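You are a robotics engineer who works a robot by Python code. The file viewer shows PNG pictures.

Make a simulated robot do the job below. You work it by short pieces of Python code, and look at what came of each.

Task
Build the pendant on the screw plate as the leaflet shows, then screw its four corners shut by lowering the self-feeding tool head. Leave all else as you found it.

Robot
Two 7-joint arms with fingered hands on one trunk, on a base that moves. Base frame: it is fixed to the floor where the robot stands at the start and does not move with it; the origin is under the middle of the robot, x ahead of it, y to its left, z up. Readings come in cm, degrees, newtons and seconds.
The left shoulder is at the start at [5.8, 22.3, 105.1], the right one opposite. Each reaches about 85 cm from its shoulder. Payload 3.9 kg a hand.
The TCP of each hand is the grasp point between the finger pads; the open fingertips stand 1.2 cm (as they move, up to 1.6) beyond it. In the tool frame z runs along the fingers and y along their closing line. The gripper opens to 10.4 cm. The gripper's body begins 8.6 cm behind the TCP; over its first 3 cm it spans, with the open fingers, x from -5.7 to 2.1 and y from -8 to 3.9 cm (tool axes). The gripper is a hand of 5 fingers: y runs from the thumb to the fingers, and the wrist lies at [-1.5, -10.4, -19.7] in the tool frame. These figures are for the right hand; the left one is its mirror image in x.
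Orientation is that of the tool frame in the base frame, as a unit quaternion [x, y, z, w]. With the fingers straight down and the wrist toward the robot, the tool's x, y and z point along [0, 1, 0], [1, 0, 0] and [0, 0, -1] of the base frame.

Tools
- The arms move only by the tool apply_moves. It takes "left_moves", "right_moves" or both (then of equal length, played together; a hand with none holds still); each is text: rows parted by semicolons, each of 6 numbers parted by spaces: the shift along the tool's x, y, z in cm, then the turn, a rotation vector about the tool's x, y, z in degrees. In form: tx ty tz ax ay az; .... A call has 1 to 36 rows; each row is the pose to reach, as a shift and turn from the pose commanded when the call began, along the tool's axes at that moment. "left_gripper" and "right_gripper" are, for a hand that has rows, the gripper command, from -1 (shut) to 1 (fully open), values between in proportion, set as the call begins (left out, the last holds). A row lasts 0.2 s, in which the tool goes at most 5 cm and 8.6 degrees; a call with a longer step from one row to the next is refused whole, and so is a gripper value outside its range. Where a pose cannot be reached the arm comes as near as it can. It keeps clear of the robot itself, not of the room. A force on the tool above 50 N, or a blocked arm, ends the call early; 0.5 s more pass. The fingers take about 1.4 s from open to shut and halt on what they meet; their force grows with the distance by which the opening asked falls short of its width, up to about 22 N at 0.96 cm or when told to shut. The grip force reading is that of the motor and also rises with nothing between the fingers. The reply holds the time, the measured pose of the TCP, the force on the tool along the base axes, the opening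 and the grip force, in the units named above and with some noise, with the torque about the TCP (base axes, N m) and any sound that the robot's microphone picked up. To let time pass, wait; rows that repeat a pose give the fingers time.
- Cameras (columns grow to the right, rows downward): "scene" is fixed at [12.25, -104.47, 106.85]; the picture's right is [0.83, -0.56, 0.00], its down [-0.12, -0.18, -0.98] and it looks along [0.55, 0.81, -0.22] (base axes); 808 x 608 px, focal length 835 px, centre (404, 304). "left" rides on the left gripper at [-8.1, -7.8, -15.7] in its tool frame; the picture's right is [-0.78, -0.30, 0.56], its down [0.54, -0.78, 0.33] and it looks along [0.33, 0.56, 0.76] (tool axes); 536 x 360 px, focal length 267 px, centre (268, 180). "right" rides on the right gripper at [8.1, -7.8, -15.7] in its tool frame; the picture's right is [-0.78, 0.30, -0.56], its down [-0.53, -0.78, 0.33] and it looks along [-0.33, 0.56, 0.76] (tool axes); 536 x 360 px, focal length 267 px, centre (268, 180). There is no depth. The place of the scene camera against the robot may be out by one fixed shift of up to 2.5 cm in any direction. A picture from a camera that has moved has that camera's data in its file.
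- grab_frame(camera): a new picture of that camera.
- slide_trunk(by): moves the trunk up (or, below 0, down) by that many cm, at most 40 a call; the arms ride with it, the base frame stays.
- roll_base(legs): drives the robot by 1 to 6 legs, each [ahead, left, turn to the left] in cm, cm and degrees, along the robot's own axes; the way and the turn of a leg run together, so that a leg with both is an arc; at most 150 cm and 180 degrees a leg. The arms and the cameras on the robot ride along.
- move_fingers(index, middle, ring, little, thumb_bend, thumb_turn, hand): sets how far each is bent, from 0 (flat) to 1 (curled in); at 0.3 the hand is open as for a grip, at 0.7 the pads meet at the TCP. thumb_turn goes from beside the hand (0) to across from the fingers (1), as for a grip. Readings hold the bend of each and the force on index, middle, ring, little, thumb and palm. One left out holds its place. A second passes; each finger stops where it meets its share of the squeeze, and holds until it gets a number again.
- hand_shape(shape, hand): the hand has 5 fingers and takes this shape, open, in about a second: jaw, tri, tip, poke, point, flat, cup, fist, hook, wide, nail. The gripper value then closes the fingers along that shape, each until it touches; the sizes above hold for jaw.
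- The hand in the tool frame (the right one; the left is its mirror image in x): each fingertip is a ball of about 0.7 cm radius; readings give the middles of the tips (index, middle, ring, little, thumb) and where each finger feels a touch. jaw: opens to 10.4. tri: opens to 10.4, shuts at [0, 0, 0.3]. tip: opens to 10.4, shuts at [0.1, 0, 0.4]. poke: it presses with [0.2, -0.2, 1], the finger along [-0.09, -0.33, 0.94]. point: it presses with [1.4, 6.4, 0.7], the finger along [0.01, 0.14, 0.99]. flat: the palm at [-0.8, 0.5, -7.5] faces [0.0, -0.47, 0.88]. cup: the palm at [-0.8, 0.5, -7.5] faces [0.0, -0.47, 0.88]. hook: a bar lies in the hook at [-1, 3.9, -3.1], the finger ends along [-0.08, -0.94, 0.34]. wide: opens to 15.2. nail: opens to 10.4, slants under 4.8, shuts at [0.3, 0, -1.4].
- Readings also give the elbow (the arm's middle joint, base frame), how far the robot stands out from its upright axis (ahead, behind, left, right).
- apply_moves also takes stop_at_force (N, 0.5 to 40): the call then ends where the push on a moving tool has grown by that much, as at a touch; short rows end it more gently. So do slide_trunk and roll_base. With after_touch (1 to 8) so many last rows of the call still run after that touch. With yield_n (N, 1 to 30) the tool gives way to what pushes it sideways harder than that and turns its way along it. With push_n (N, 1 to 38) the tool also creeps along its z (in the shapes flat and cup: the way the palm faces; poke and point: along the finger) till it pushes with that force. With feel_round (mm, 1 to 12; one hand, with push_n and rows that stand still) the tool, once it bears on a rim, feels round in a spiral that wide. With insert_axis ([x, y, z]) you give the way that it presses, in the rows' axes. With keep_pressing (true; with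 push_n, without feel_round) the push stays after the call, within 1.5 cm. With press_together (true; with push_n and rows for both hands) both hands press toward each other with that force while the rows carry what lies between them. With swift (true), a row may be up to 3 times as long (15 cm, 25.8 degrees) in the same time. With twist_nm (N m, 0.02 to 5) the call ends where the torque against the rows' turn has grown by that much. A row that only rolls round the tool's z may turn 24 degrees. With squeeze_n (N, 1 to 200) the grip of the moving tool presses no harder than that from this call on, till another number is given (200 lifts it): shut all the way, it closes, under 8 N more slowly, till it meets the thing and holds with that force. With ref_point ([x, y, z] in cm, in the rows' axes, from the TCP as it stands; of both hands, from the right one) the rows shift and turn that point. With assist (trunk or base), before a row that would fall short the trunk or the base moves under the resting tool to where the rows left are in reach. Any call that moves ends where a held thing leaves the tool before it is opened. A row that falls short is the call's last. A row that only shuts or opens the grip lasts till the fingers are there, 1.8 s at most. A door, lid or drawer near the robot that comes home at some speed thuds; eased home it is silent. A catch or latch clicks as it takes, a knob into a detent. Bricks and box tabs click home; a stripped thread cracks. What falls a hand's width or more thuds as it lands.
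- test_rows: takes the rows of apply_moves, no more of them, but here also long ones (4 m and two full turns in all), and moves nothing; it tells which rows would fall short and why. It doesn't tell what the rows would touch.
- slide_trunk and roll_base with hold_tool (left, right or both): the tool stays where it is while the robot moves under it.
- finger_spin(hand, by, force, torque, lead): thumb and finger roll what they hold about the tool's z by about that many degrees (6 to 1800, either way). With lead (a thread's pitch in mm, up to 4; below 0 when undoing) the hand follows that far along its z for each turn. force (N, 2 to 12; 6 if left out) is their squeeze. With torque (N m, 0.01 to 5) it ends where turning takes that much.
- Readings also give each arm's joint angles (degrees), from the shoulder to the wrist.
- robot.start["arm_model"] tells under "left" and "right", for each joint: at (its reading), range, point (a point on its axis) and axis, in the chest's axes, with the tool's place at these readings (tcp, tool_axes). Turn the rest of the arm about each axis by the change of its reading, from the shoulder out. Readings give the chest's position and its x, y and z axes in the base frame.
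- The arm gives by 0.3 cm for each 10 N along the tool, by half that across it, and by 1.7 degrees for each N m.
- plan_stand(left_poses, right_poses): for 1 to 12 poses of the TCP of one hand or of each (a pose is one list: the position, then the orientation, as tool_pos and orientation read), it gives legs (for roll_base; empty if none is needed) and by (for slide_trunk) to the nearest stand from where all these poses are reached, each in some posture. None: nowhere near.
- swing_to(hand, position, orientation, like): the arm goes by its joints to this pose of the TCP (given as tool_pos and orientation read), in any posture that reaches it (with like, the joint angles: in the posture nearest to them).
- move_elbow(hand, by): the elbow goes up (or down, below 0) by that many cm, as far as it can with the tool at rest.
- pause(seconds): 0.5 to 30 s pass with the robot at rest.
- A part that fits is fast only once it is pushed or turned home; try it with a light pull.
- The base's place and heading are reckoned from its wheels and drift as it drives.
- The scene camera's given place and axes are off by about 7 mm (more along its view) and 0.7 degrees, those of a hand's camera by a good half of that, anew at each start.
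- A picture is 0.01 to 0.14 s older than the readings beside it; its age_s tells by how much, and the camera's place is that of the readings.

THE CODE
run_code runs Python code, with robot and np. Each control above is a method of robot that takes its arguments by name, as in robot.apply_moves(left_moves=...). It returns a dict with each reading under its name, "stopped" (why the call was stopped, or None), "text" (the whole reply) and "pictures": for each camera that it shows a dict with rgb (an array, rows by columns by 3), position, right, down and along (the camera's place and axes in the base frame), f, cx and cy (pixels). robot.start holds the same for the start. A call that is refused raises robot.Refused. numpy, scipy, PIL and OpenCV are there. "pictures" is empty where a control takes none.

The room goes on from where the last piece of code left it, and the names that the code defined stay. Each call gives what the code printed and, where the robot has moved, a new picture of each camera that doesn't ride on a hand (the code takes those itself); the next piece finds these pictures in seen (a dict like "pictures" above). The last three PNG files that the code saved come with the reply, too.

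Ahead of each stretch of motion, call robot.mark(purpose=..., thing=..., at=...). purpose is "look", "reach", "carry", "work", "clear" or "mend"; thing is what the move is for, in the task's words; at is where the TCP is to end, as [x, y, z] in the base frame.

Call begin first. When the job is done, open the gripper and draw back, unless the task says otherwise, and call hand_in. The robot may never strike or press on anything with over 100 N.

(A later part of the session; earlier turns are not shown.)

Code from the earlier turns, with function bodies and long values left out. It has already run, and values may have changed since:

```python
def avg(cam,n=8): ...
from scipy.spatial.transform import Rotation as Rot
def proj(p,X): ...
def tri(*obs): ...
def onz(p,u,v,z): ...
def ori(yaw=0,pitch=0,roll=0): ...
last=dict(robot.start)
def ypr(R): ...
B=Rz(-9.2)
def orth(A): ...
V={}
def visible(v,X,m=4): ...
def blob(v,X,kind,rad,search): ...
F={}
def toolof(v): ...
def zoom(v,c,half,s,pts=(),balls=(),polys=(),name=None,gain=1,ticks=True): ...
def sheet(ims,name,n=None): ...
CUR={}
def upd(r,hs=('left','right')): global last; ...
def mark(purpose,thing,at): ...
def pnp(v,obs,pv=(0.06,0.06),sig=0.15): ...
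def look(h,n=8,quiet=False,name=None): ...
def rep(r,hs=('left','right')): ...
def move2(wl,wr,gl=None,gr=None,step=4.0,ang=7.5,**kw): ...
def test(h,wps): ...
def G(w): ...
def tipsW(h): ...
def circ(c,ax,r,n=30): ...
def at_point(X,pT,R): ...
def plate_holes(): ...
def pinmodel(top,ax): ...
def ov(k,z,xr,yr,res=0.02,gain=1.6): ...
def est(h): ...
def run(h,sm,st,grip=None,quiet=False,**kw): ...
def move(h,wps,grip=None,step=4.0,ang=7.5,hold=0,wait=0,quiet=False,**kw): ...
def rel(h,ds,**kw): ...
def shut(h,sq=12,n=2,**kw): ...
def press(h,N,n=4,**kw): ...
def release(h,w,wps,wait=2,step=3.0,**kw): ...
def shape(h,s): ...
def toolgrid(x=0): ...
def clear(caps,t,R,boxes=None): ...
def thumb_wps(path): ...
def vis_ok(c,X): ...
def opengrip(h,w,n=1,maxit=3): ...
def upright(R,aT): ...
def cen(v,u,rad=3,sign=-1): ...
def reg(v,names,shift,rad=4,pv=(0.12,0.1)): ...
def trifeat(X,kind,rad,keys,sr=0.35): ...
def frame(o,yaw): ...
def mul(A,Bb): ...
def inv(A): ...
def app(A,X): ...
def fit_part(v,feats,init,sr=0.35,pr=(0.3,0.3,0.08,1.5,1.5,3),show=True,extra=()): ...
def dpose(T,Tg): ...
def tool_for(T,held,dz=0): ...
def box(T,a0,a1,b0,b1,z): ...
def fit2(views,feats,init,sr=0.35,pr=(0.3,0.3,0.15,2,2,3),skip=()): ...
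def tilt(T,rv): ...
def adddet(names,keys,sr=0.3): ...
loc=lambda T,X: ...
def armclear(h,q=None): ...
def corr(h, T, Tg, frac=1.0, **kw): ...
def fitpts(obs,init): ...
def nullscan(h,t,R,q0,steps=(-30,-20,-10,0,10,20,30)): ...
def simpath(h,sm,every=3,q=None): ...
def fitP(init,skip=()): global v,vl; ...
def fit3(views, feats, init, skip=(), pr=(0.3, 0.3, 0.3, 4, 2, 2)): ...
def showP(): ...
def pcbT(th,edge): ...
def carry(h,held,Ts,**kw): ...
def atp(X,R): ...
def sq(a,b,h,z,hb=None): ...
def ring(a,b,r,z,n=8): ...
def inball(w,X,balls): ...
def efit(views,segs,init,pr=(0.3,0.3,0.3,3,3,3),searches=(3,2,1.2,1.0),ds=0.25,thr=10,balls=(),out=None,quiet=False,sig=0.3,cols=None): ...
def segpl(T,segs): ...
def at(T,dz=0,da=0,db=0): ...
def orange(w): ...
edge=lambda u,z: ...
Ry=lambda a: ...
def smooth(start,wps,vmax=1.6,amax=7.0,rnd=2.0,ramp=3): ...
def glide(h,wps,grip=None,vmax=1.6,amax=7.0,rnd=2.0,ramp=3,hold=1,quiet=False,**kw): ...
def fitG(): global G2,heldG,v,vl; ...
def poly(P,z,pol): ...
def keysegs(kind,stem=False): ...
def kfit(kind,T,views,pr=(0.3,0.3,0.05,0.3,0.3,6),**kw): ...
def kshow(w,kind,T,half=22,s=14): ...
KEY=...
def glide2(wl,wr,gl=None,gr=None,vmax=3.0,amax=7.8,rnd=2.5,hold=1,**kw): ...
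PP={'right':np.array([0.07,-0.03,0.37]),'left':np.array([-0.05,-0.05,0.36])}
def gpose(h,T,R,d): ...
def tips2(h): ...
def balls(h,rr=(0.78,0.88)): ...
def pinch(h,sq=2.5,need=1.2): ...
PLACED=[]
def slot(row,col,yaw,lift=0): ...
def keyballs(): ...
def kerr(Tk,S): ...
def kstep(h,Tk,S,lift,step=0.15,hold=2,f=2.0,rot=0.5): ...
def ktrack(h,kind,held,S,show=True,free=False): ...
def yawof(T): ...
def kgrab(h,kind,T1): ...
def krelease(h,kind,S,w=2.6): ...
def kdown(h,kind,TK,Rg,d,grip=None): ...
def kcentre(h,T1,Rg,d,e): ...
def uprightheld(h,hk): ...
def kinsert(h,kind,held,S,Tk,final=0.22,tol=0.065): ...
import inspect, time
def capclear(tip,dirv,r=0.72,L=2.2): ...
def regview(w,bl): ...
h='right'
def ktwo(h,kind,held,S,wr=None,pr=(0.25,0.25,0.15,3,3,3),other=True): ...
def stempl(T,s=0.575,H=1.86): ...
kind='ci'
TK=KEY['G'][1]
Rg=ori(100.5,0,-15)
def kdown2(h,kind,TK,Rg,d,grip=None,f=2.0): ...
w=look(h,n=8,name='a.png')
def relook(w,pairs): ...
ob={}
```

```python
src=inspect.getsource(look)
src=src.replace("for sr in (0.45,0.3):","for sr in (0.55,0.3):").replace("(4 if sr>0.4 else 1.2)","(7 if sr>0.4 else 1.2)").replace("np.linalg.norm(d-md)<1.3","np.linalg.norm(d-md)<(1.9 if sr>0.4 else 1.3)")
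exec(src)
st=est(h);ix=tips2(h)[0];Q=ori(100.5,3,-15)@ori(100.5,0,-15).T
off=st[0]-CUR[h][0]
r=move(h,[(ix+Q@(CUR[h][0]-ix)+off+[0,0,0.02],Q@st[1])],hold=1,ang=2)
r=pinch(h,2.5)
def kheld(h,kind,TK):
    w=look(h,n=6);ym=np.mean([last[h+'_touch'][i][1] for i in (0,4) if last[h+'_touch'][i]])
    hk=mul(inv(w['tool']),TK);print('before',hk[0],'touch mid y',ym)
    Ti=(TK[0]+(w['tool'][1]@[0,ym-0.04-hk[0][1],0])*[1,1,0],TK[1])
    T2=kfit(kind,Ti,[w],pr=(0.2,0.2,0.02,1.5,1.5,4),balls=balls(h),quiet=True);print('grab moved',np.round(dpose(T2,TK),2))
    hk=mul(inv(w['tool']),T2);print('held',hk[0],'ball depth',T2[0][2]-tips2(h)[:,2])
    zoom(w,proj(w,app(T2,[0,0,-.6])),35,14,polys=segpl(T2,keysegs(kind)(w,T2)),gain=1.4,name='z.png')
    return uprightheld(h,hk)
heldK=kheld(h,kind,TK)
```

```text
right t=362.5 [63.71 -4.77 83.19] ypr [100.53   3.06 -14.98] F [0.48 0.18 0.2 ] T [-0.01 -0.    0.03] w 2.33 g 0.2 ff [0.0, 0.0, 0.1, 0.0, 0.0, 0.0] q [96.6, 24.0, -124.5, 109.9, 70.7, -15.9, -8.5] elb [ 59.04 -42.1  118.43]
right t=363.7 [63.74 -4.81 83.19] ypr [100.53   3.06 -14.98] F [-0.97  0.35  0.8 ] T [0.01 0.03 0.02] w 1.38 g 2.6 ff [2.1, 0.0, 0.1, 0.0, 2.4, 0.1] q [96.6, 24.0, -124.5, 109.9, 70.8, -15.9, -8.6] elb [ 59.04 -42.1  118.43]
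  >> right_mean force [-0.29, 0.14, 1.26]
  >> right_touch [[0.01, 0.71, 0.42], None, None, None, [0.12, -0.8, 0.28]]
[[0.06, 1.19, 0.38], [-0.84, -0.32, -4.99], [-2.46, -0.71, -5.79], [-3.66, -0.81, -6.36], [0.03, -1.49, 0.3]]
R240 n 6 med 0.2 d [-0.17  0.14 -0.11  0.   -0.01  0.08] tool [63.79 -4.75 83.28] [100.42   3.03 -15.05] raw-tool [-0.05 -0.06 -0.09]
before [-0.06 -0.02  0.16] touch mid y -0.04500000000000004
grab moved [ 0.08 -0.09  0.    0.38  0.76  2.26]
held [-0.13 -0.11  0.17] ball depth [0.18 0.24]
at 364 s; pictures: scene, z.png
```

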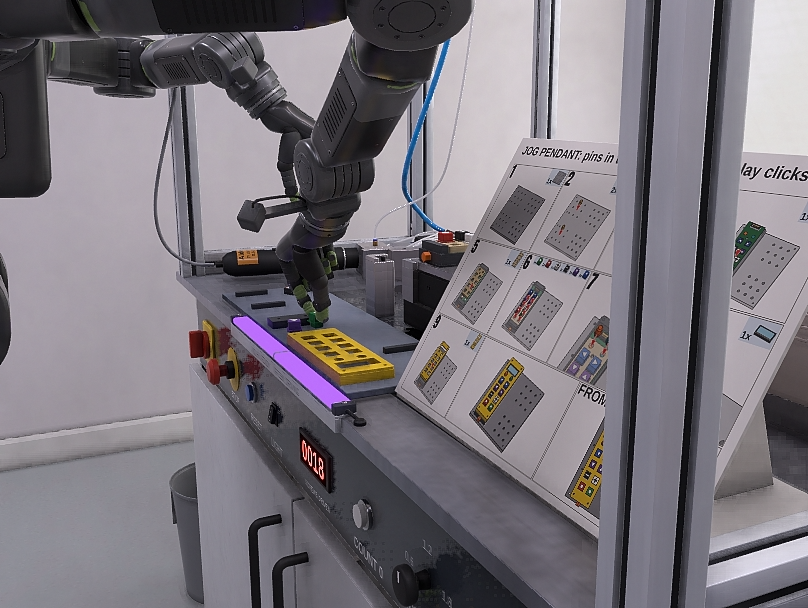

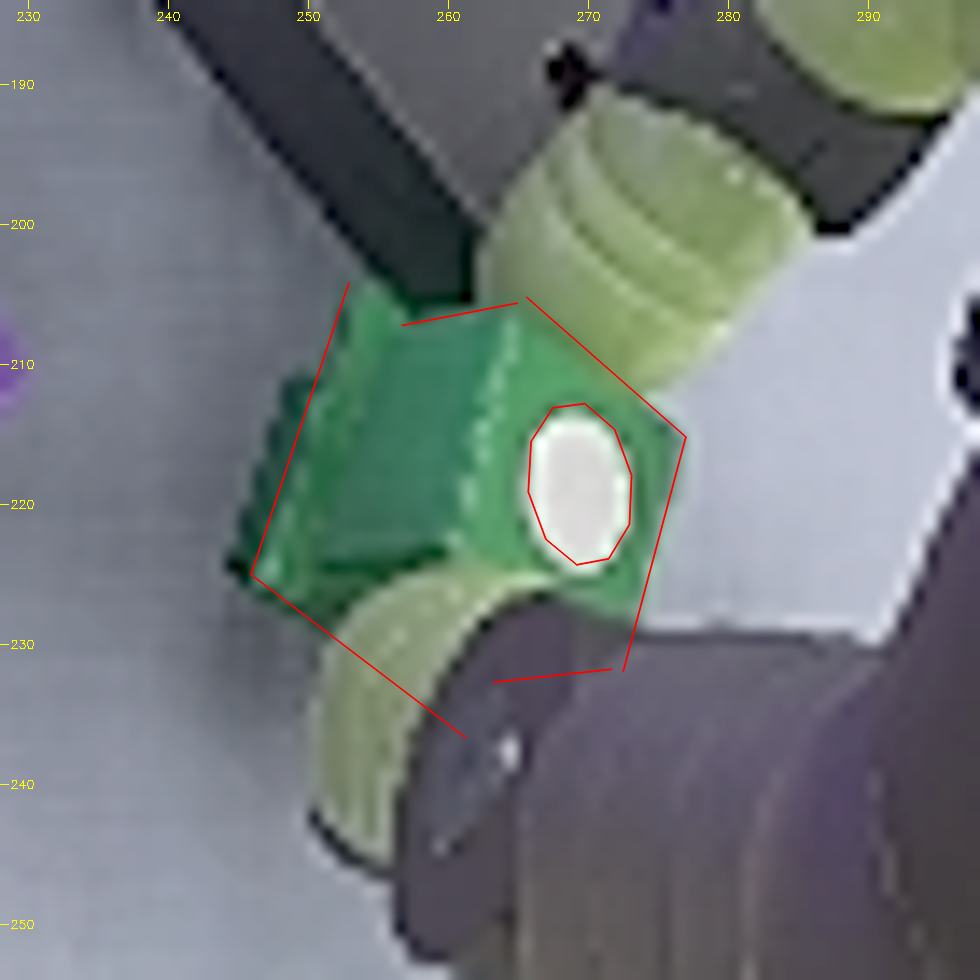

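```python
S=slot(1,-1,0);Tg=tool_for(S,heldK,1.2);print(Tg[0],ypr(Tg[1]))
mark('carry','green key',Tg[0]);t,R=est(h)
r=glide(h,[(t+[0,0,4.5],R),([69.5,-8,94.5],ori(94,3,-15)),(Tg[0]+[-2.0,0,2.2],Tg[1]),(Tg[0]+[0,0,1.3],Tg[1]),Tg],vmax=2.2,rnd=1.8,hold=2)
Tk,heldK=ktwo(h,kind,heldK,S,pr=(0.15,0.15,0.15,2.5,2.5,3))
```

```text
[ 80.34 -10.89  94.14] [ 87.91   3.03 -15.08]
right t=367.1 [ 80.4  -10.93  94.35] ypr [ 87.89   2.91 -15.19] F [ 0.33 -0.76  0.2 ] T [-0.    0.03  0.04] w 1.33 g 2.8 ff [2.1, 0.0, 0.0, 0.0, 2.0, 0.1] q [99.0, 30.0, -107.8, 86.2, 114.6, -36.0, -48.7] elb [ 57.5  -45.35 120.39]
  >> right_mean force [0.19, -0.21, 0.22]
  >> right_touch [[-0.01, 0.69, 0.42], None, None, None, [0.2, -0.71, 0.37]]
efit d [-0.02 -0.05 -0.04  3.23  0.92 -2.91] [(42, 0.21), (45, 0.42)]
stem [0.07 0.18 1.34] rot [ 3.3   1.02 -3.2 ]
held [-0.1  -0.17  0.21]
at 367 s; pictures: scene, z.png
```

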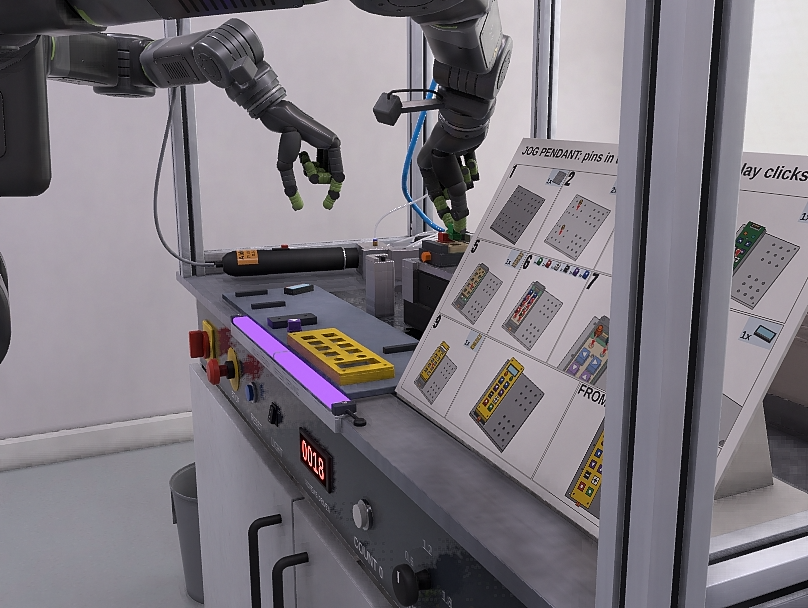

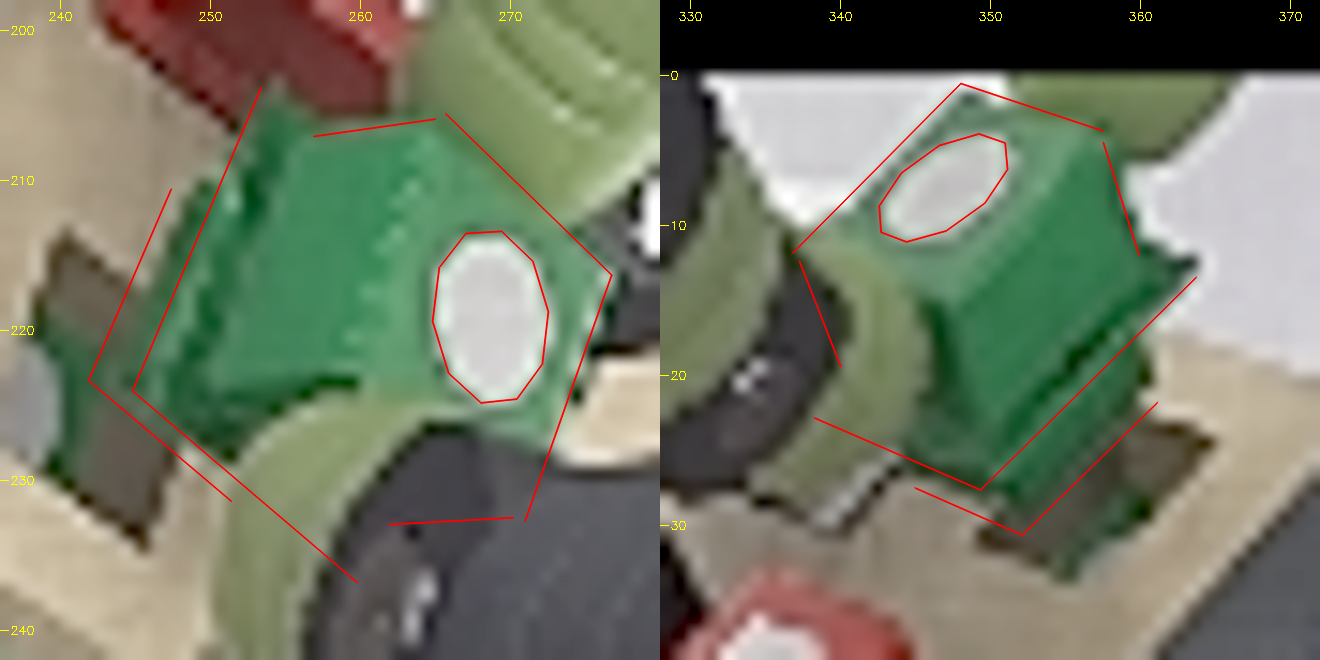

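```python
v=V['R239'];ims=[]
for nm,kd in (('G','ci'),('P','tri')):
    T=kfit(kd,KEY[nm][1],[v],pr=(0.1,0.1,0.01,0.1,0.1,3),balls=[])
    ims.append(zoom(v,proj(v,app(T,[0,0,-1.6])),16,20,gain=1.8))
    ims.append(zoom(v,proj(v,app(T,[0,0,-1.6])),16,20,gain=1.8,polys=stempl(T,0.54,1.86)))
sheet(ims,'z.png',2)
```

```text
efit d [-0.03 -0.   -0.   -0.    0.01  1.17] [(58, 0.25)]
efit d [ 0.01 -0.   -0.   -0.   -0.01 -0.96] [(75, 0.21)]
at 367 s; pictures: z.png
```

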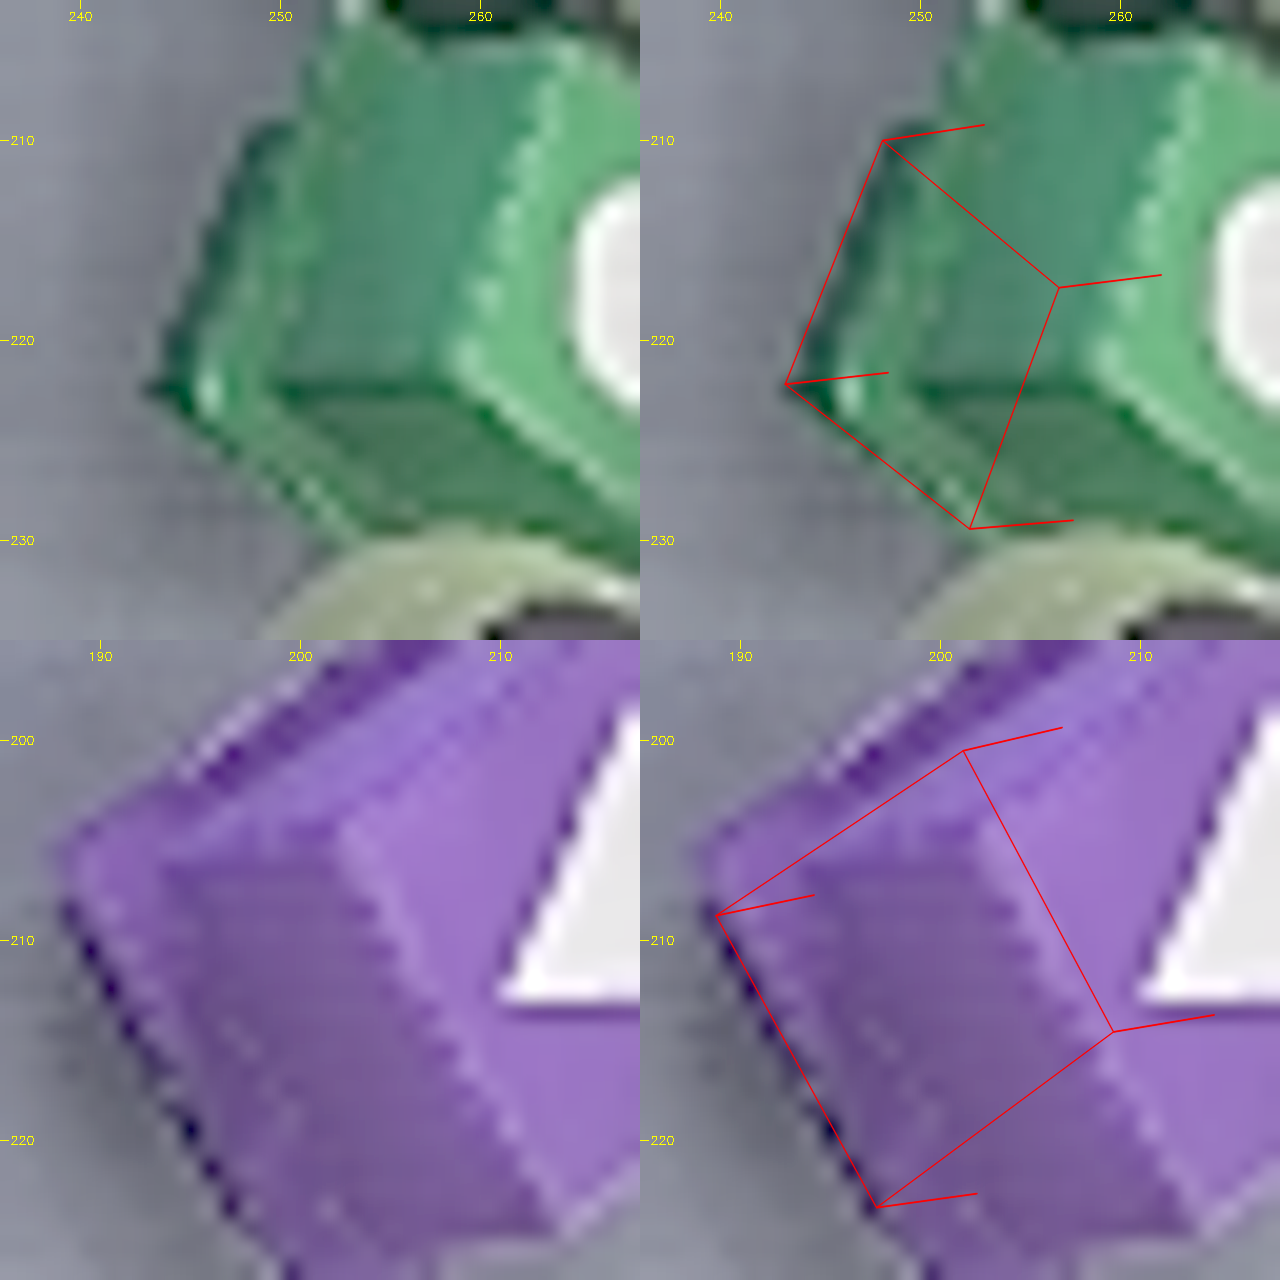

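```python
def keysegs2(kind):
    base=keysegs(kind)
    def f(w,T):
        S_=base(w,T);c=loc(T,w['position']);N=[np.array(n) for n in [(0,-1),(1,0),(0,1),(-1,0)]];st=sq(0,0,0.555,-1.86)
        for i in range(4):
            d=c[:2]@N[i]
            if d>0 and (1.86-1.25)*d/(c[2]+1.5)>0.335+0.12: S_.append(st[i])
        return S_
    return f
def ktwo(h,kind,held,S,pr=(0.15,0.15,0.15,3,3,3),other=True,stem=True,n=8):
    o='left' if h=='right' else 'right'
    wr=look(h,n=n,quiet=True);T0=mul(wr['tool'],held)
    bl=balls(h)+keyballs()+[(app(T0,[0,0,-0.7]),1.5),(app(T0,[0,0,-1.5]),1.0)]
    vs=[regview(wr,bl)]
    if other:
        if o not in FIXV: FIXV[o]=regview(look(o,n=n,quiet=True),bl);vs.append(FIXV[o])
        else: v=dict(FIXV[o]);v['rgb']=avg(o,n)['rgb'];vs.append(v)
    T0=mul(vs[0]['tool'],held);sg=keysegs2(kind) if stem else keysegs(kind)
    T2=efit(vs,sg,T0,pr=pr,ds=0.12,searches=(2.2,1.6,1.2,1.0),thr=8,balls=balls(h))
    print('stem',kerr(T2,S),'rot',Rot.from_matrix(T2[1]@S[1].T).as_rotvec(degrees=True))
    hole=[app(S,p) for p in [(-.625,-.625,-1.24),(.625,-.625,-1.24),(.625,.625,-1.24),(-.625,.625,-1.24)]]
    sheet([zoom(v,proj(v,app(T2,[0,0,-1.2])),20,16,polys=segpl(T2,sg(v,T2))+[hole],gain=1.6) for v in vs],'z.png')
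    hk=mul(inv(vs[0]['tool']),T2);print('held',hk[0]);CUR[h]=vs[0]['tool'];return T2,hk
FIXV={}
Tk,hk=ktwo(h,kind,heldK,S)
print(FIXV['left']['position']-V[FIXV['left']['k']]['position'],[ (k,np.round(V[k]['position'],2)) for k in list(V)[-12:] if k[0]=='L'])
```

```text
efit d [-0.   -0.01  0.    1.19  0.19 -0.39] [(65, 0.19), (69, 0.33)]
stem [0.06 0.22 1.35] rot [ 4.48  1.23 -3.59]
held [-0.1  -0.18  0.2 ]
[ 0.03  0.16 -0.09] [('L234', array([ 58.31,   1.41, 112.19])), ('L237', array([ 58.3 ,   1.4 , 112.17])), ('L242', array([ 58.29,   1.4 , 112.21])), ('L244', array([ 58.28,   1.39, 112.21]))]
at 367 s; pictures: z.png
```

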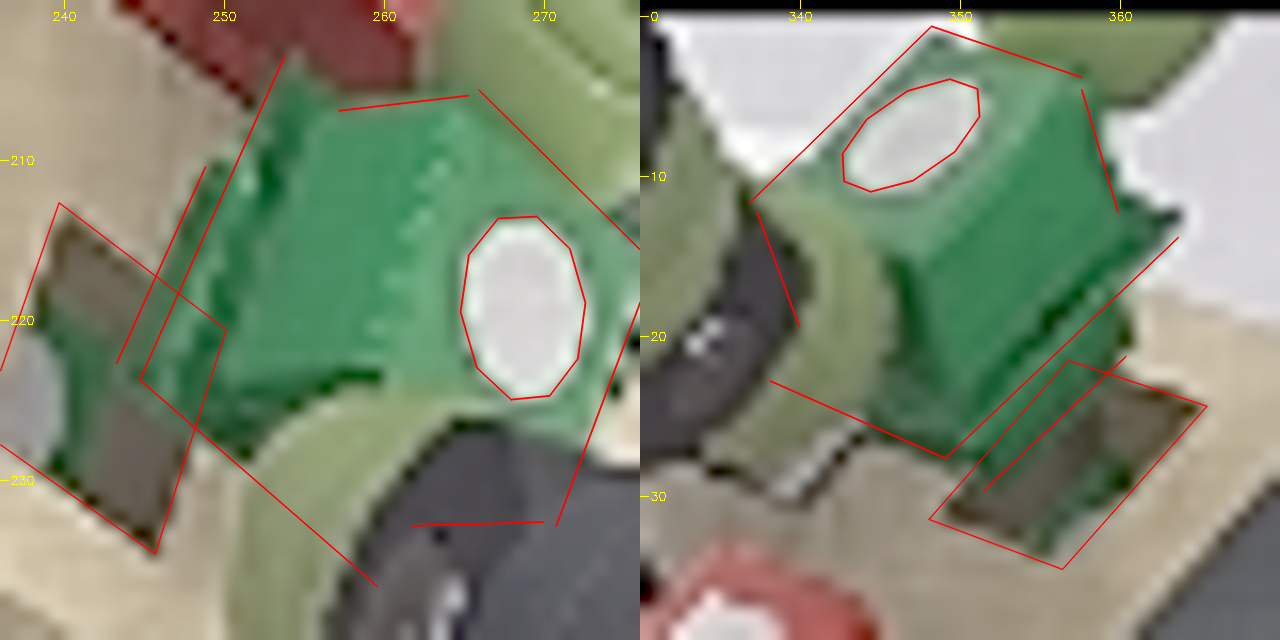

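```python
heldK=hk
kstep(h,Tk,S,0.88,step=0.2,f=3,rot=0.7)
Tk,heldK=ktwo(h,kind,heldK,S,pr=(0.1,0.1,0.1,2,2,2))
```

```text
right t=368.4 [ 80.28 -11.01  93.66] ypr [ 91.53  -0.28 -14.77] F [-1.05  0.23 -0.7 ] T [0.02 0.02 0.01] w 1.33 g 2.3 ff [2.1, 0.1, 0.0, 0.0, 2.1, 0.1] q [98.4, 28.3, -106.9, 83.7, 115.5, -40.5, -52.9] elb [ 58.07 -44.24 119.96]
  >> right_mean force [-0.25, -0.06, -0.36]
  >> right_touch [[0.02, 0.72, 0.42], None, None, None, [-0.02, -0.73, 0.43]]
efit d [ 0.01  0.   -0.01 -0.47  0.11  1.32] [(65, 0.31), (62, 0.27)]
stem [ 0.01 -0.03  0.78] rot [0.74 1.77 1.48]
held [-0.11 -0.17  0.22]
at 368 s; pictures: scene, z.png
```

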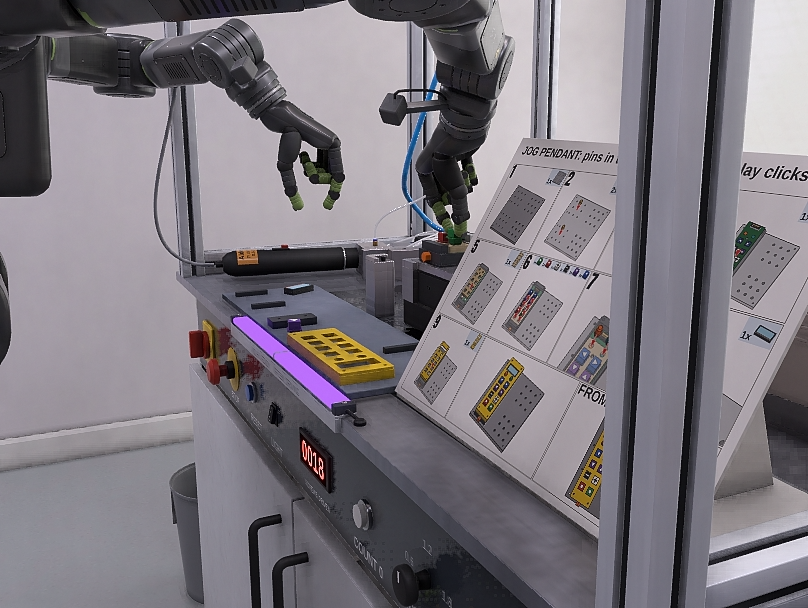

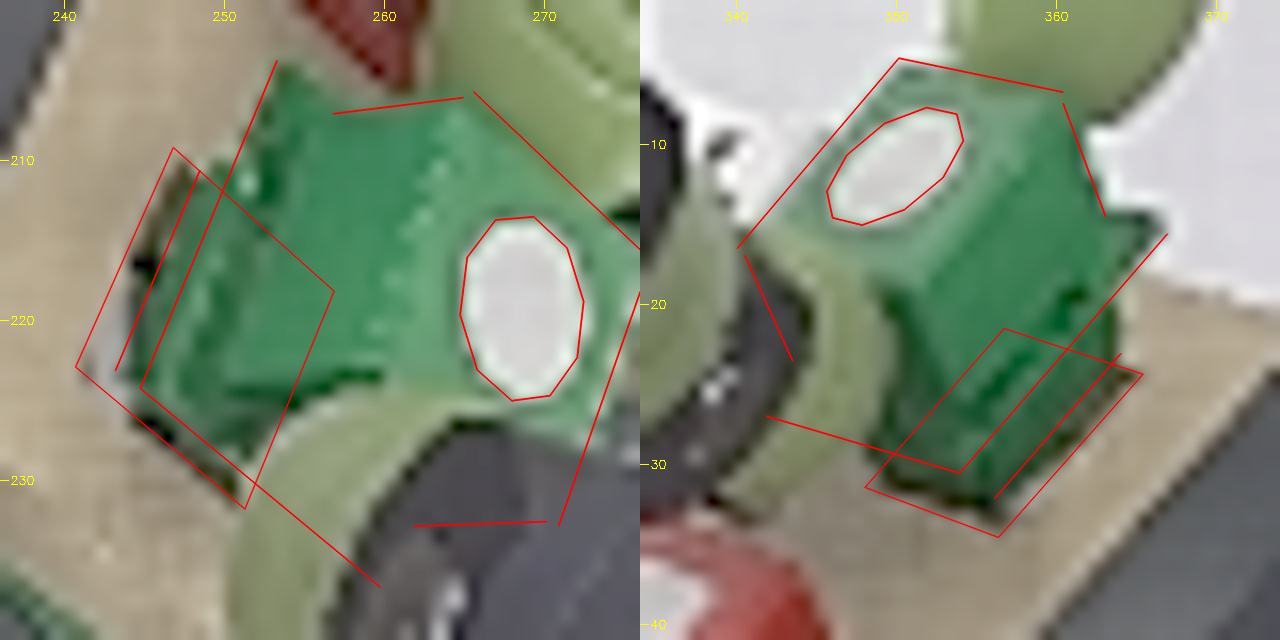

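```python
S2=(S[0]+[0.03,0,0],S[1])
kstep(h,Tk,S2,0.45,step=0.15,f=3,hold=1,rot=0)
Tk,hk=ktwo(h,kind,heldK,S,pr=(0.1,0.1,0.1,3,4,2),stem=False);print(last['right_bend'])
```

```text
right t=369.4 [ 80.36 -11.13  93.48] ypr [ 90.4   -0.12 -14.87] F [-0.36 -0.26  1.2 ] T [0.03 0.04 0.02] w 1.32 g 2.5 ff [3.4, 0.1, 0.1, 0.0, 2.0, 0.1] q [98.4, 28.3, -107.6, 84.1, 114.5, -39.4, -50.9] elb [ 58.07 -44.24 119.96]
  >> right_touch [[0.04, 1.02, 0.5], None, None, None, [0.09, -0.8, 0.38]]
efit d [-0.01 -0.01 -0.01  1.76  1.02 -0.86] [(63, 0.28), (54, 0.18)]
stem [-0.06 -0.03  0.37] rot [ 2.54  2.9  -0.48]
held [-0.1  -0.18  0.23]
[0.66, 0.96, 0.98, 0.99, 0.65, 1.0]
at 369 s; pictures: scene, z.png
```

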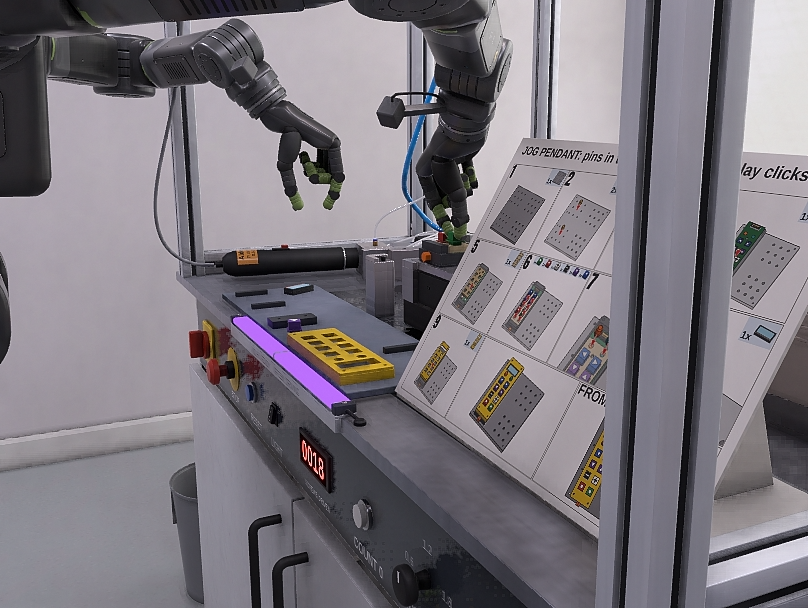

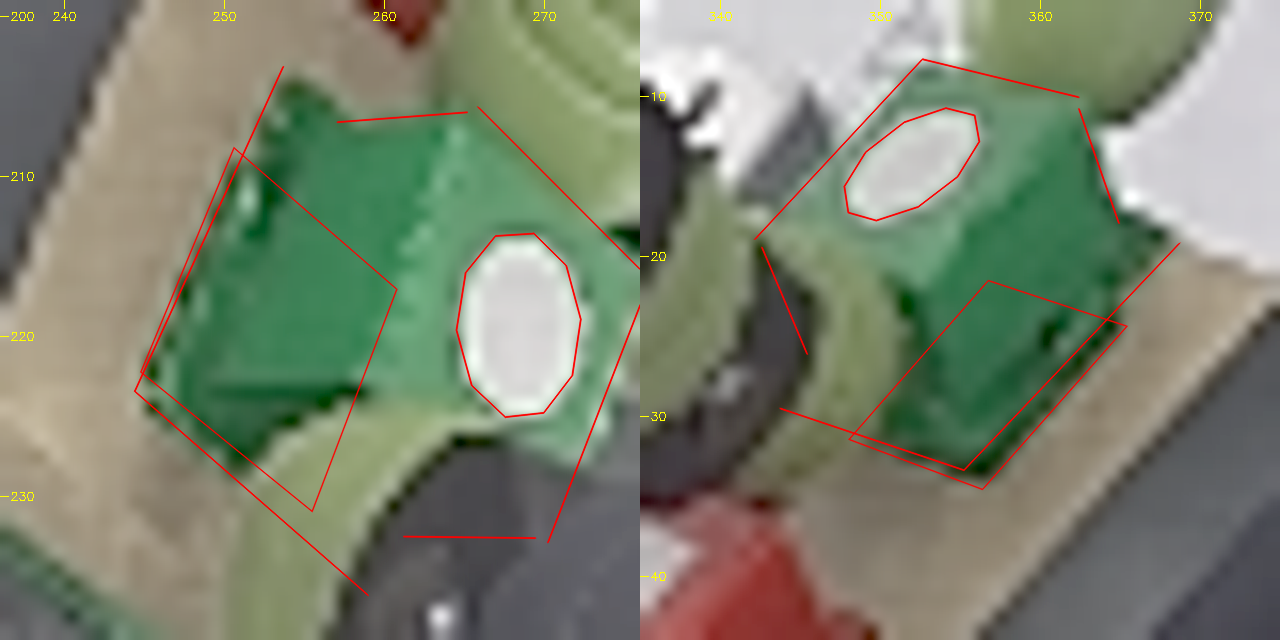

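```python
mark('clear','green key',CUR[h][0])
r=upd(robot.move_fingers(thumb_bend=0.59,hand=h),(h,));rep(r,(h,));print(r['right_bend'],r['right_fingertips'])
Tk,hk=ktwo(h,kind,mul(inv(mul(Tk,inv(hk))),(S[0]+[0,0,0.1],S[1])),S,pr=(0.1,0.1,0.3,3,4,2),stem=False)
```

```text
right t=370.6 [ 80.36 -11.12  93.44] ypr [ 90.39  -0.13 -14.76] F [-0.58 -0.8   0.5 ] T [0.01 0.04 0.  ] w 1.87 g 0.1 ff [0.6, 0.1, 0.0, 0.0, 0.1, 0.0] q [98.4, 28.2, -107.6, 84.1, 114.5, -39.4, -50.9] elb [ 58.06 -44.09 119.59]
  >> right_mean force [-0.03, -0.24, 0.41]
  >> right_touch [[0.25, 1.55, 0.58], None, None, None, None]
[0.66, 0.96, 0.98, 0.99, 0.59, 1.0] [[0.06, 1.19, 0.38], [-0.76, -0.35, -5.21], [-2.45, -0.5, -6.02], [-3.64, -0.77, -6.47], [0.02, -2.19, 0.23]]
efit d [ 0.14 -0.12 -0.06  5.42 -0.1   0.38] [(64, 0.27), (46, 0.39)]
stem [ 0.16  0.08 -0.  ] rot [ 5.37 -0.19  0.49]
held [-0.11 -0.18  0.57]
at 372 s; pictures: scene, z.png
```

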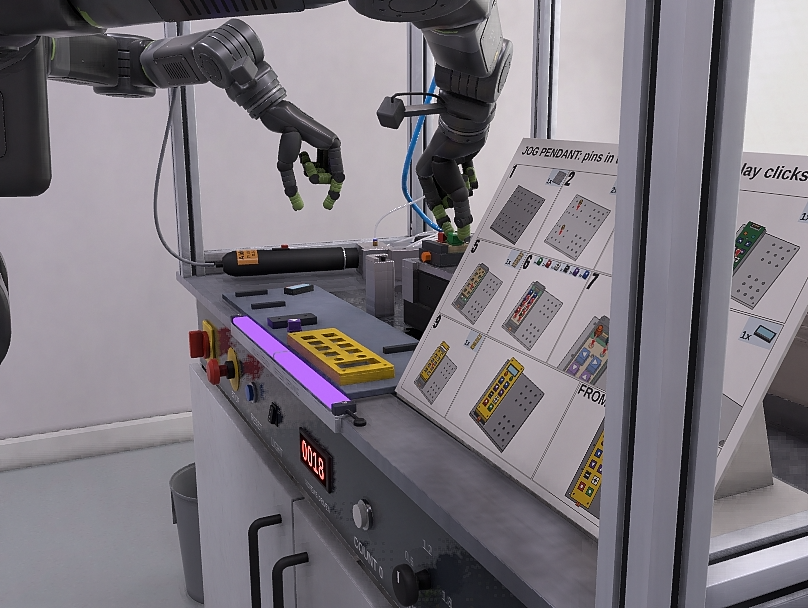

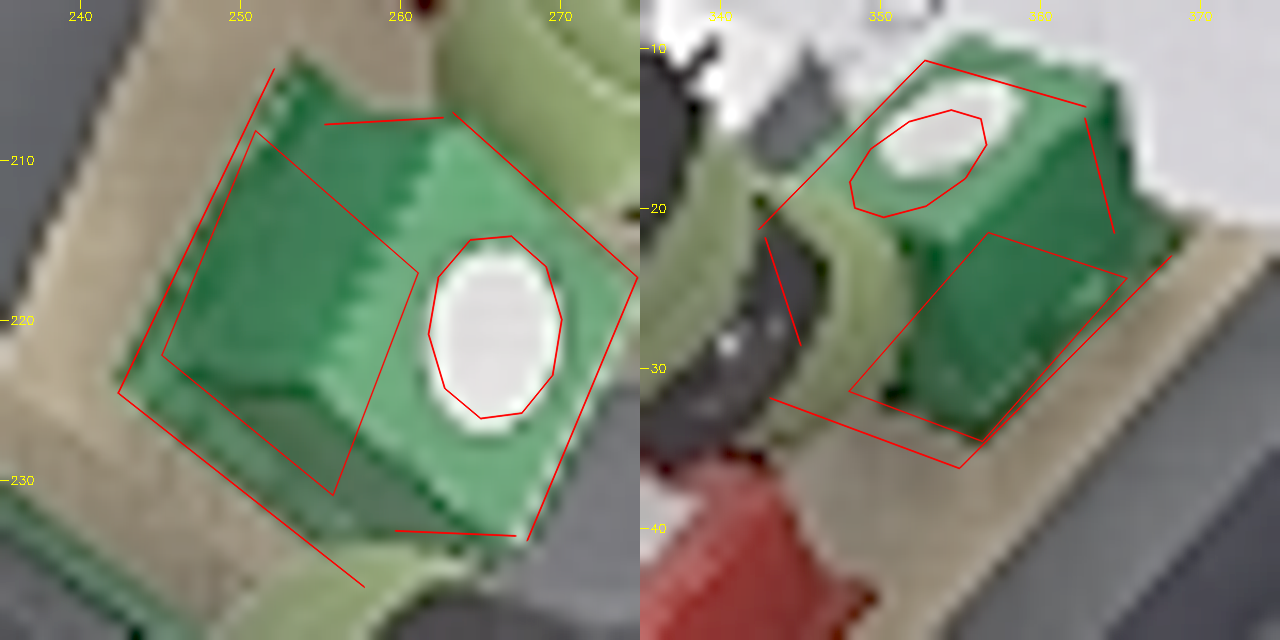

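```python
wr=look(h,n=8,quiet=True);bl=balls(h)+keyballs()+[(app(S,[0,0,-0.5]),1.5)]
a=regview(wr,bl);b=dict(FIXV['left']);b['rgb']=avg('left',8)['rgb']
for ang in (8,13,18):
    Ti=(S[0]+[0,-np.sin(np.radians(ang))*1.6,0.25],Rot.from_rotvec([ang,0,0],degrees=True).as_matrix()@S[1])
    T2=efit([a,b],keysegs(kind),Ti,pr=(0.2,0.2,0.2,5,4,3),ds=0.12,searches=(2.5,1.6,1.2,1.0),thr=8,balls=balls(h))
    print(dpose(T2,S),kerr(T2,S))
    if ang==13: Tk=T2
sheet([zoom(v,proj(v,app(Tk,[0,0,-1.0])),24,14,polys=segpl(Tk,keysegs(kind)(v,Tk)),gain=1.6) for v in (a,b)],'z.png')
CUR[h]=a['tool'];print(tips2(h)-S[0])
```

```text
efit d [ 0.01 -0.04 -0.1   2.15 -0.81  0.04] [(72, 0.21), (68, 0.18)]
[ 0.01 -0.26  0.15 10.15 -0.8   0.1 ] [0.04 0.09 0.18]
efit d [ 0.01  0.1  -0.1  -2.63 -0.85  0.07] [(72, 0.21), (68, 0.18)]
[ 0.01 -0.26  0.15 10.37 -0.83  0.17] [0.04 0.1  0.18]
efit d [ 0.01  0.23 -0.1  -7.42 -0.89  0.1 ] [(72, 0.22), (68, 0.18)]
[ 0.01 -0.26  0.15 10.58 -0.87  0.24] [0.04 0.1  0.19]
[[-0.06  1.27  0.12]
 [-0.03 -2.11  0.28]]
at 372 s; pictures: z.png
```

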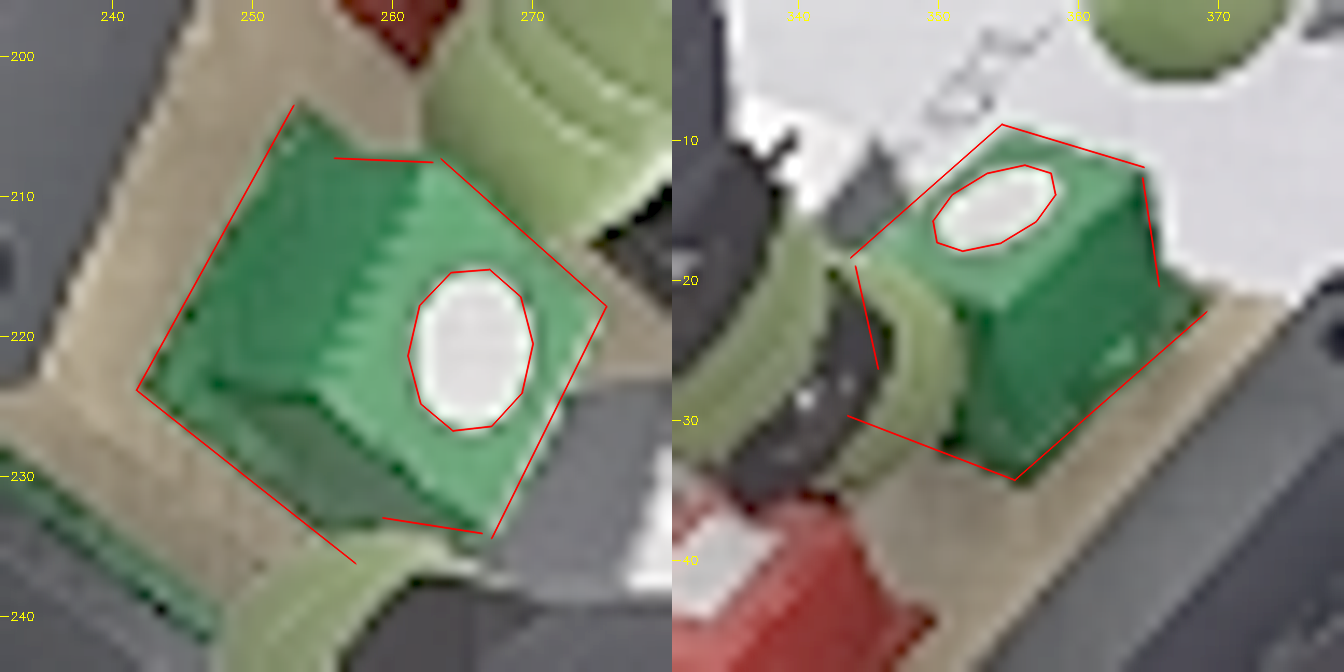

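```python
st=est(h);mark('clear','green key',st[0]+[0,0,1.3])
r=move(h,[(st[0]+[0,0,0.5],st[1]),(st[0]+[0,0,1.3],st[1])],step=0.4,hold=1)
wr=look(h,n=8,quiet=True);bl=balls(h)+keyballs()+[(app(S,[0,0,-0.5]),1.5)]
a=regview(wr,bl);b=dict(FIXV['left']);b['rgb']=avg('left',8)['rgb']
Ti=(S[0]+[0,-0.12,0.08],Rot.from_rotvec([5,0,0],degrees=True).as_matrix()@S[1])
Tk=efit([a,b],keysegs(kind),Ti,pr=(0.2,0.2,0.2,6,4,3),ds=0.12,searches=(2.5,1.6,1.2,1.0),thr=8,balls=balls(h));print(dpose(Tk,S))
SR=slot(1,1,0);TR=efit([a,b],keysegs('sq'),SR,pr=(0.2,0.2,0.2,6,4,3),ds=0.12,searches=(2.5,1.6,1.2,1.0),thr=8,balls=balls(h))
sheet([zoom(v,proj(v,app(S,[0,1.2,-1.0])),33,10,polys=segpl(S,keysegs(kind)(v,S))+segpl(SR,keysegs('sq')(v,SR)),gain=1.6) for v in (a,b)],'z.png')
```

```text
right t=372.7 [ 80.33 -11.    94.66] ypr [ 90.28  -0.13 -14.64] F [ 0.79  0.74 -0.4 ] T [-0.03 -0.01 -0.03] w 1.92 g 0.0 ff [0.0, 0.0, 0.1, 0.0, 0.1, 0.0] q [99.5, 28.5, -106.8, 84.4, 114.7, -40.7, -50.4] elb [ 57.99 -44.27 120.7 ]
efit d [-0.01  0.1  -0.13 -4.68 -0.39 -0.07] [(80, 0.18), (78, 0.13)]
[-0.01 -0.02 -0.05  0.32 -0.39 -0.05]
efit d [ 0.04  0.04 -0.05  0.47 -0.72  0.25] [(61, 0.06), (86, 0.13)]
at 373 s; pictures: scene, z.png
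```

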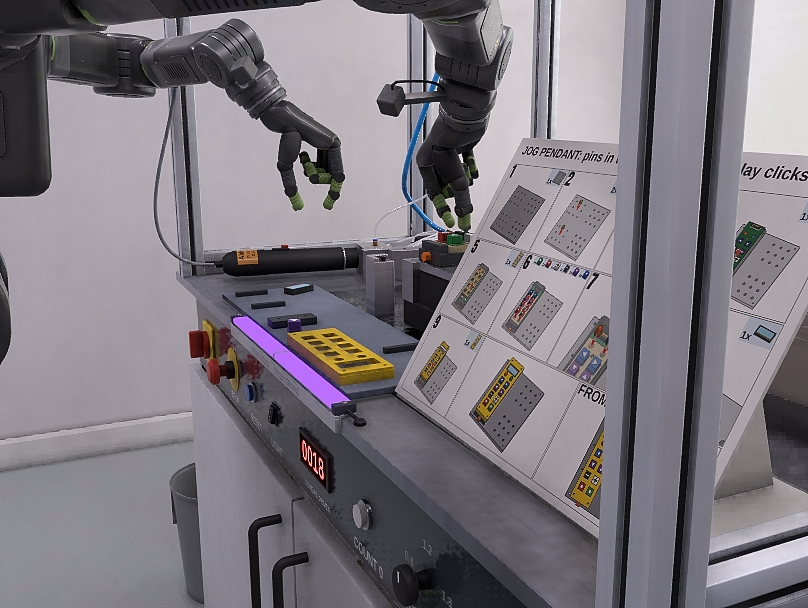

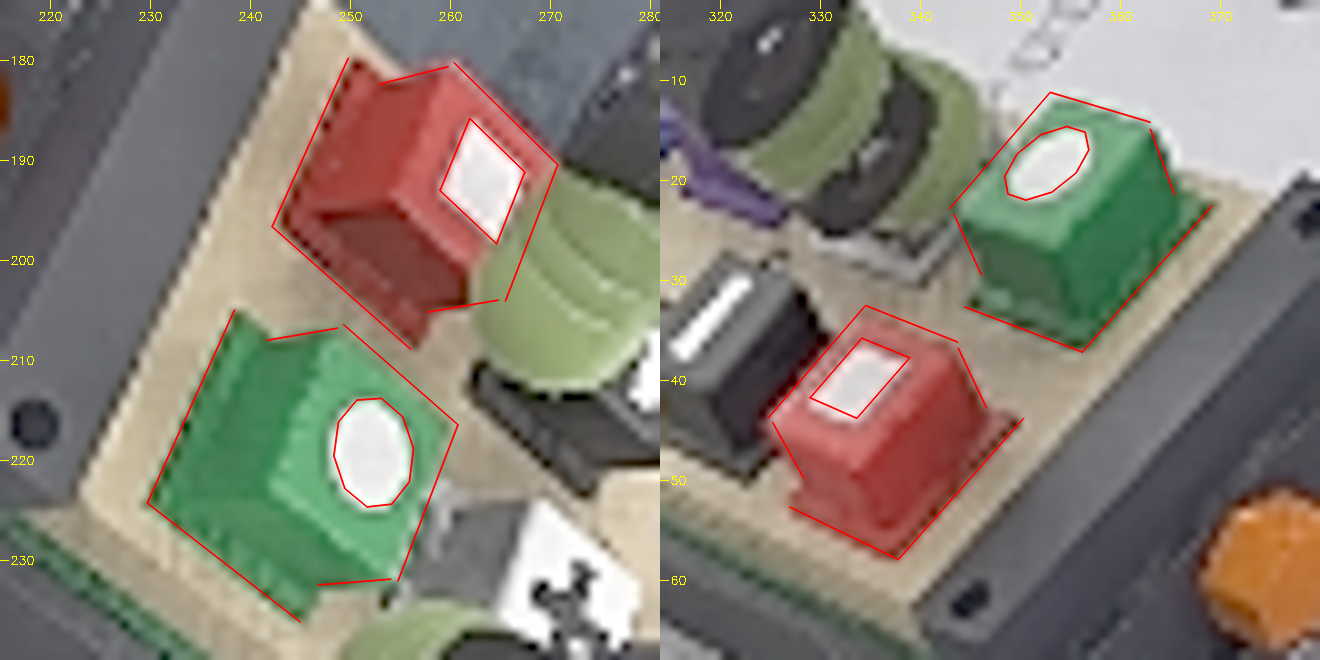

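```python
PLACED.append(S)
def orange_blob(v,X,r=10):
    uv=proj(v,X);x0,y0=int(uv[0])-r,int(uv[1])-r
    c=v['rgb'][y0:y0+2*r,x0:x0+2*r].astype(float);g=np.clip(c[...,0]-c[...,2]-20,0,None)
    if g.sum()<50: return None
    yy,xx=np.mgrid[:2*r,:2*r];return (x0+(g*xx).sum()/g.sum()+0.5,y0+(g*yy).sum()/g.sum()+0.5)
XO=np.array([40,31.3,0.6]);ob=[]
for k,v in V.items():
    if k[0] in 'RL' and k[1:].isdigit() and int(k[1:])>=160 and (XO-v['position'])@v['along']>10:
        uv=proj(v,XO)
        if 12<uv[0]<524 and 12<uv[1]<348:
            o=orange_blob(v,XO)
            if o: ob.append((v,)+o);print(k,np.round(v['position']),np.round(o,1),np.round(onz(v,*o,0.6),2))
print(tri(*ob))
def qof(R): return [float(x) for x in Rot.from_matrix(B@R).as_quat()]
for yw in (0,45,90,-45):
  for pt in (0,30):
    for z in (1.0,):
        p=[float(x) for x in B@np.array([40,31.3,z])]
        r=robot.plan_stand(left_poses=[p+qof(ori(yw,pt))]);print(yw,pt,z,r['text'][:300].replace('\n',' | '))
```

```text
R217 [ 62. -19.  99.] [162.1 153.7] [41.84 29.82  0.6 ]
R218 [ 62. -19.  99.] [162.1 153.5] [41.8  29.87  0.6 ]
R236 [ 54. -15.  99.] [ 84.1 109.1] [39.5  31.78  0.6 ]
R238 [ 54. -16.  96.] [ 86.2 106.3] [39.82 31.47  0.6 ]
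R239 [ 54. -15.  96.] [ 86.2 106.3] [39.58 31.62  0.6 ]
R240 [ 54. -16.  96.] [ 74.1 116.8] [39.67 31.66  0.6 ]
(array([ 33.38,  51.6 , -40.96]), [1.6, 1.5, 0.4, 0.8, 0.9, 2.0])
0 0 1.0 legs: None | by: None
0 30 1.0 legs: None | by: None
45 0 1.0 legs: None | by: None
45 30 1.0 legs: None | by: None
90 0 1.0 legs: None | by: None
90 30 1.0 legs: None | by: None
-45 0 1.0 legs: None | by: None
-45 30 1.0 legs: None | by: None
at 373 s; pictures: scene
```

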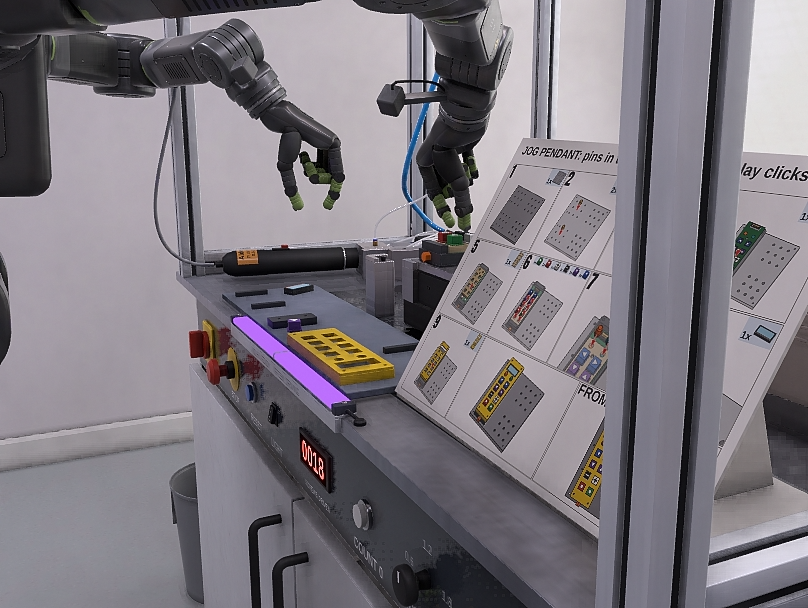

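```python
def ps(h,P,R):
    p=[float(x) for x in B@np.array(P,float)]
    r=robot.plan_stand(**{h+'_poses':[p+qof(R)]});return r['legs'],r['by']
t0=time.time()
for z in (60,45,35,25,15,8):
    print(z,[ps('left',[40,31.3,z],ori(yw,pt)) for yw,pt in ((0,0),(0,-28))],round(time.time()-t0,1))
```

```text
60 [([], 0.0), ([], 0.0)] 0.5
45 [([], -10.0), ([], -10.0)] 1.0
35 [([], -20.0), ([], -20.0)] 1.4
25 [([[-7.5, 7.5, 0.0]], -20.0), ([], -20.0)] 1.9
15 [([[-22.5, 37.5, 0.0], [0.0, 0.0, -60.0]], -20.0), ([[0.0, 7.5, 0.0]], -20.0)] 2.3
8 [(None, None), (None, None)] 2.8
at 373 s; pictures: scene
```

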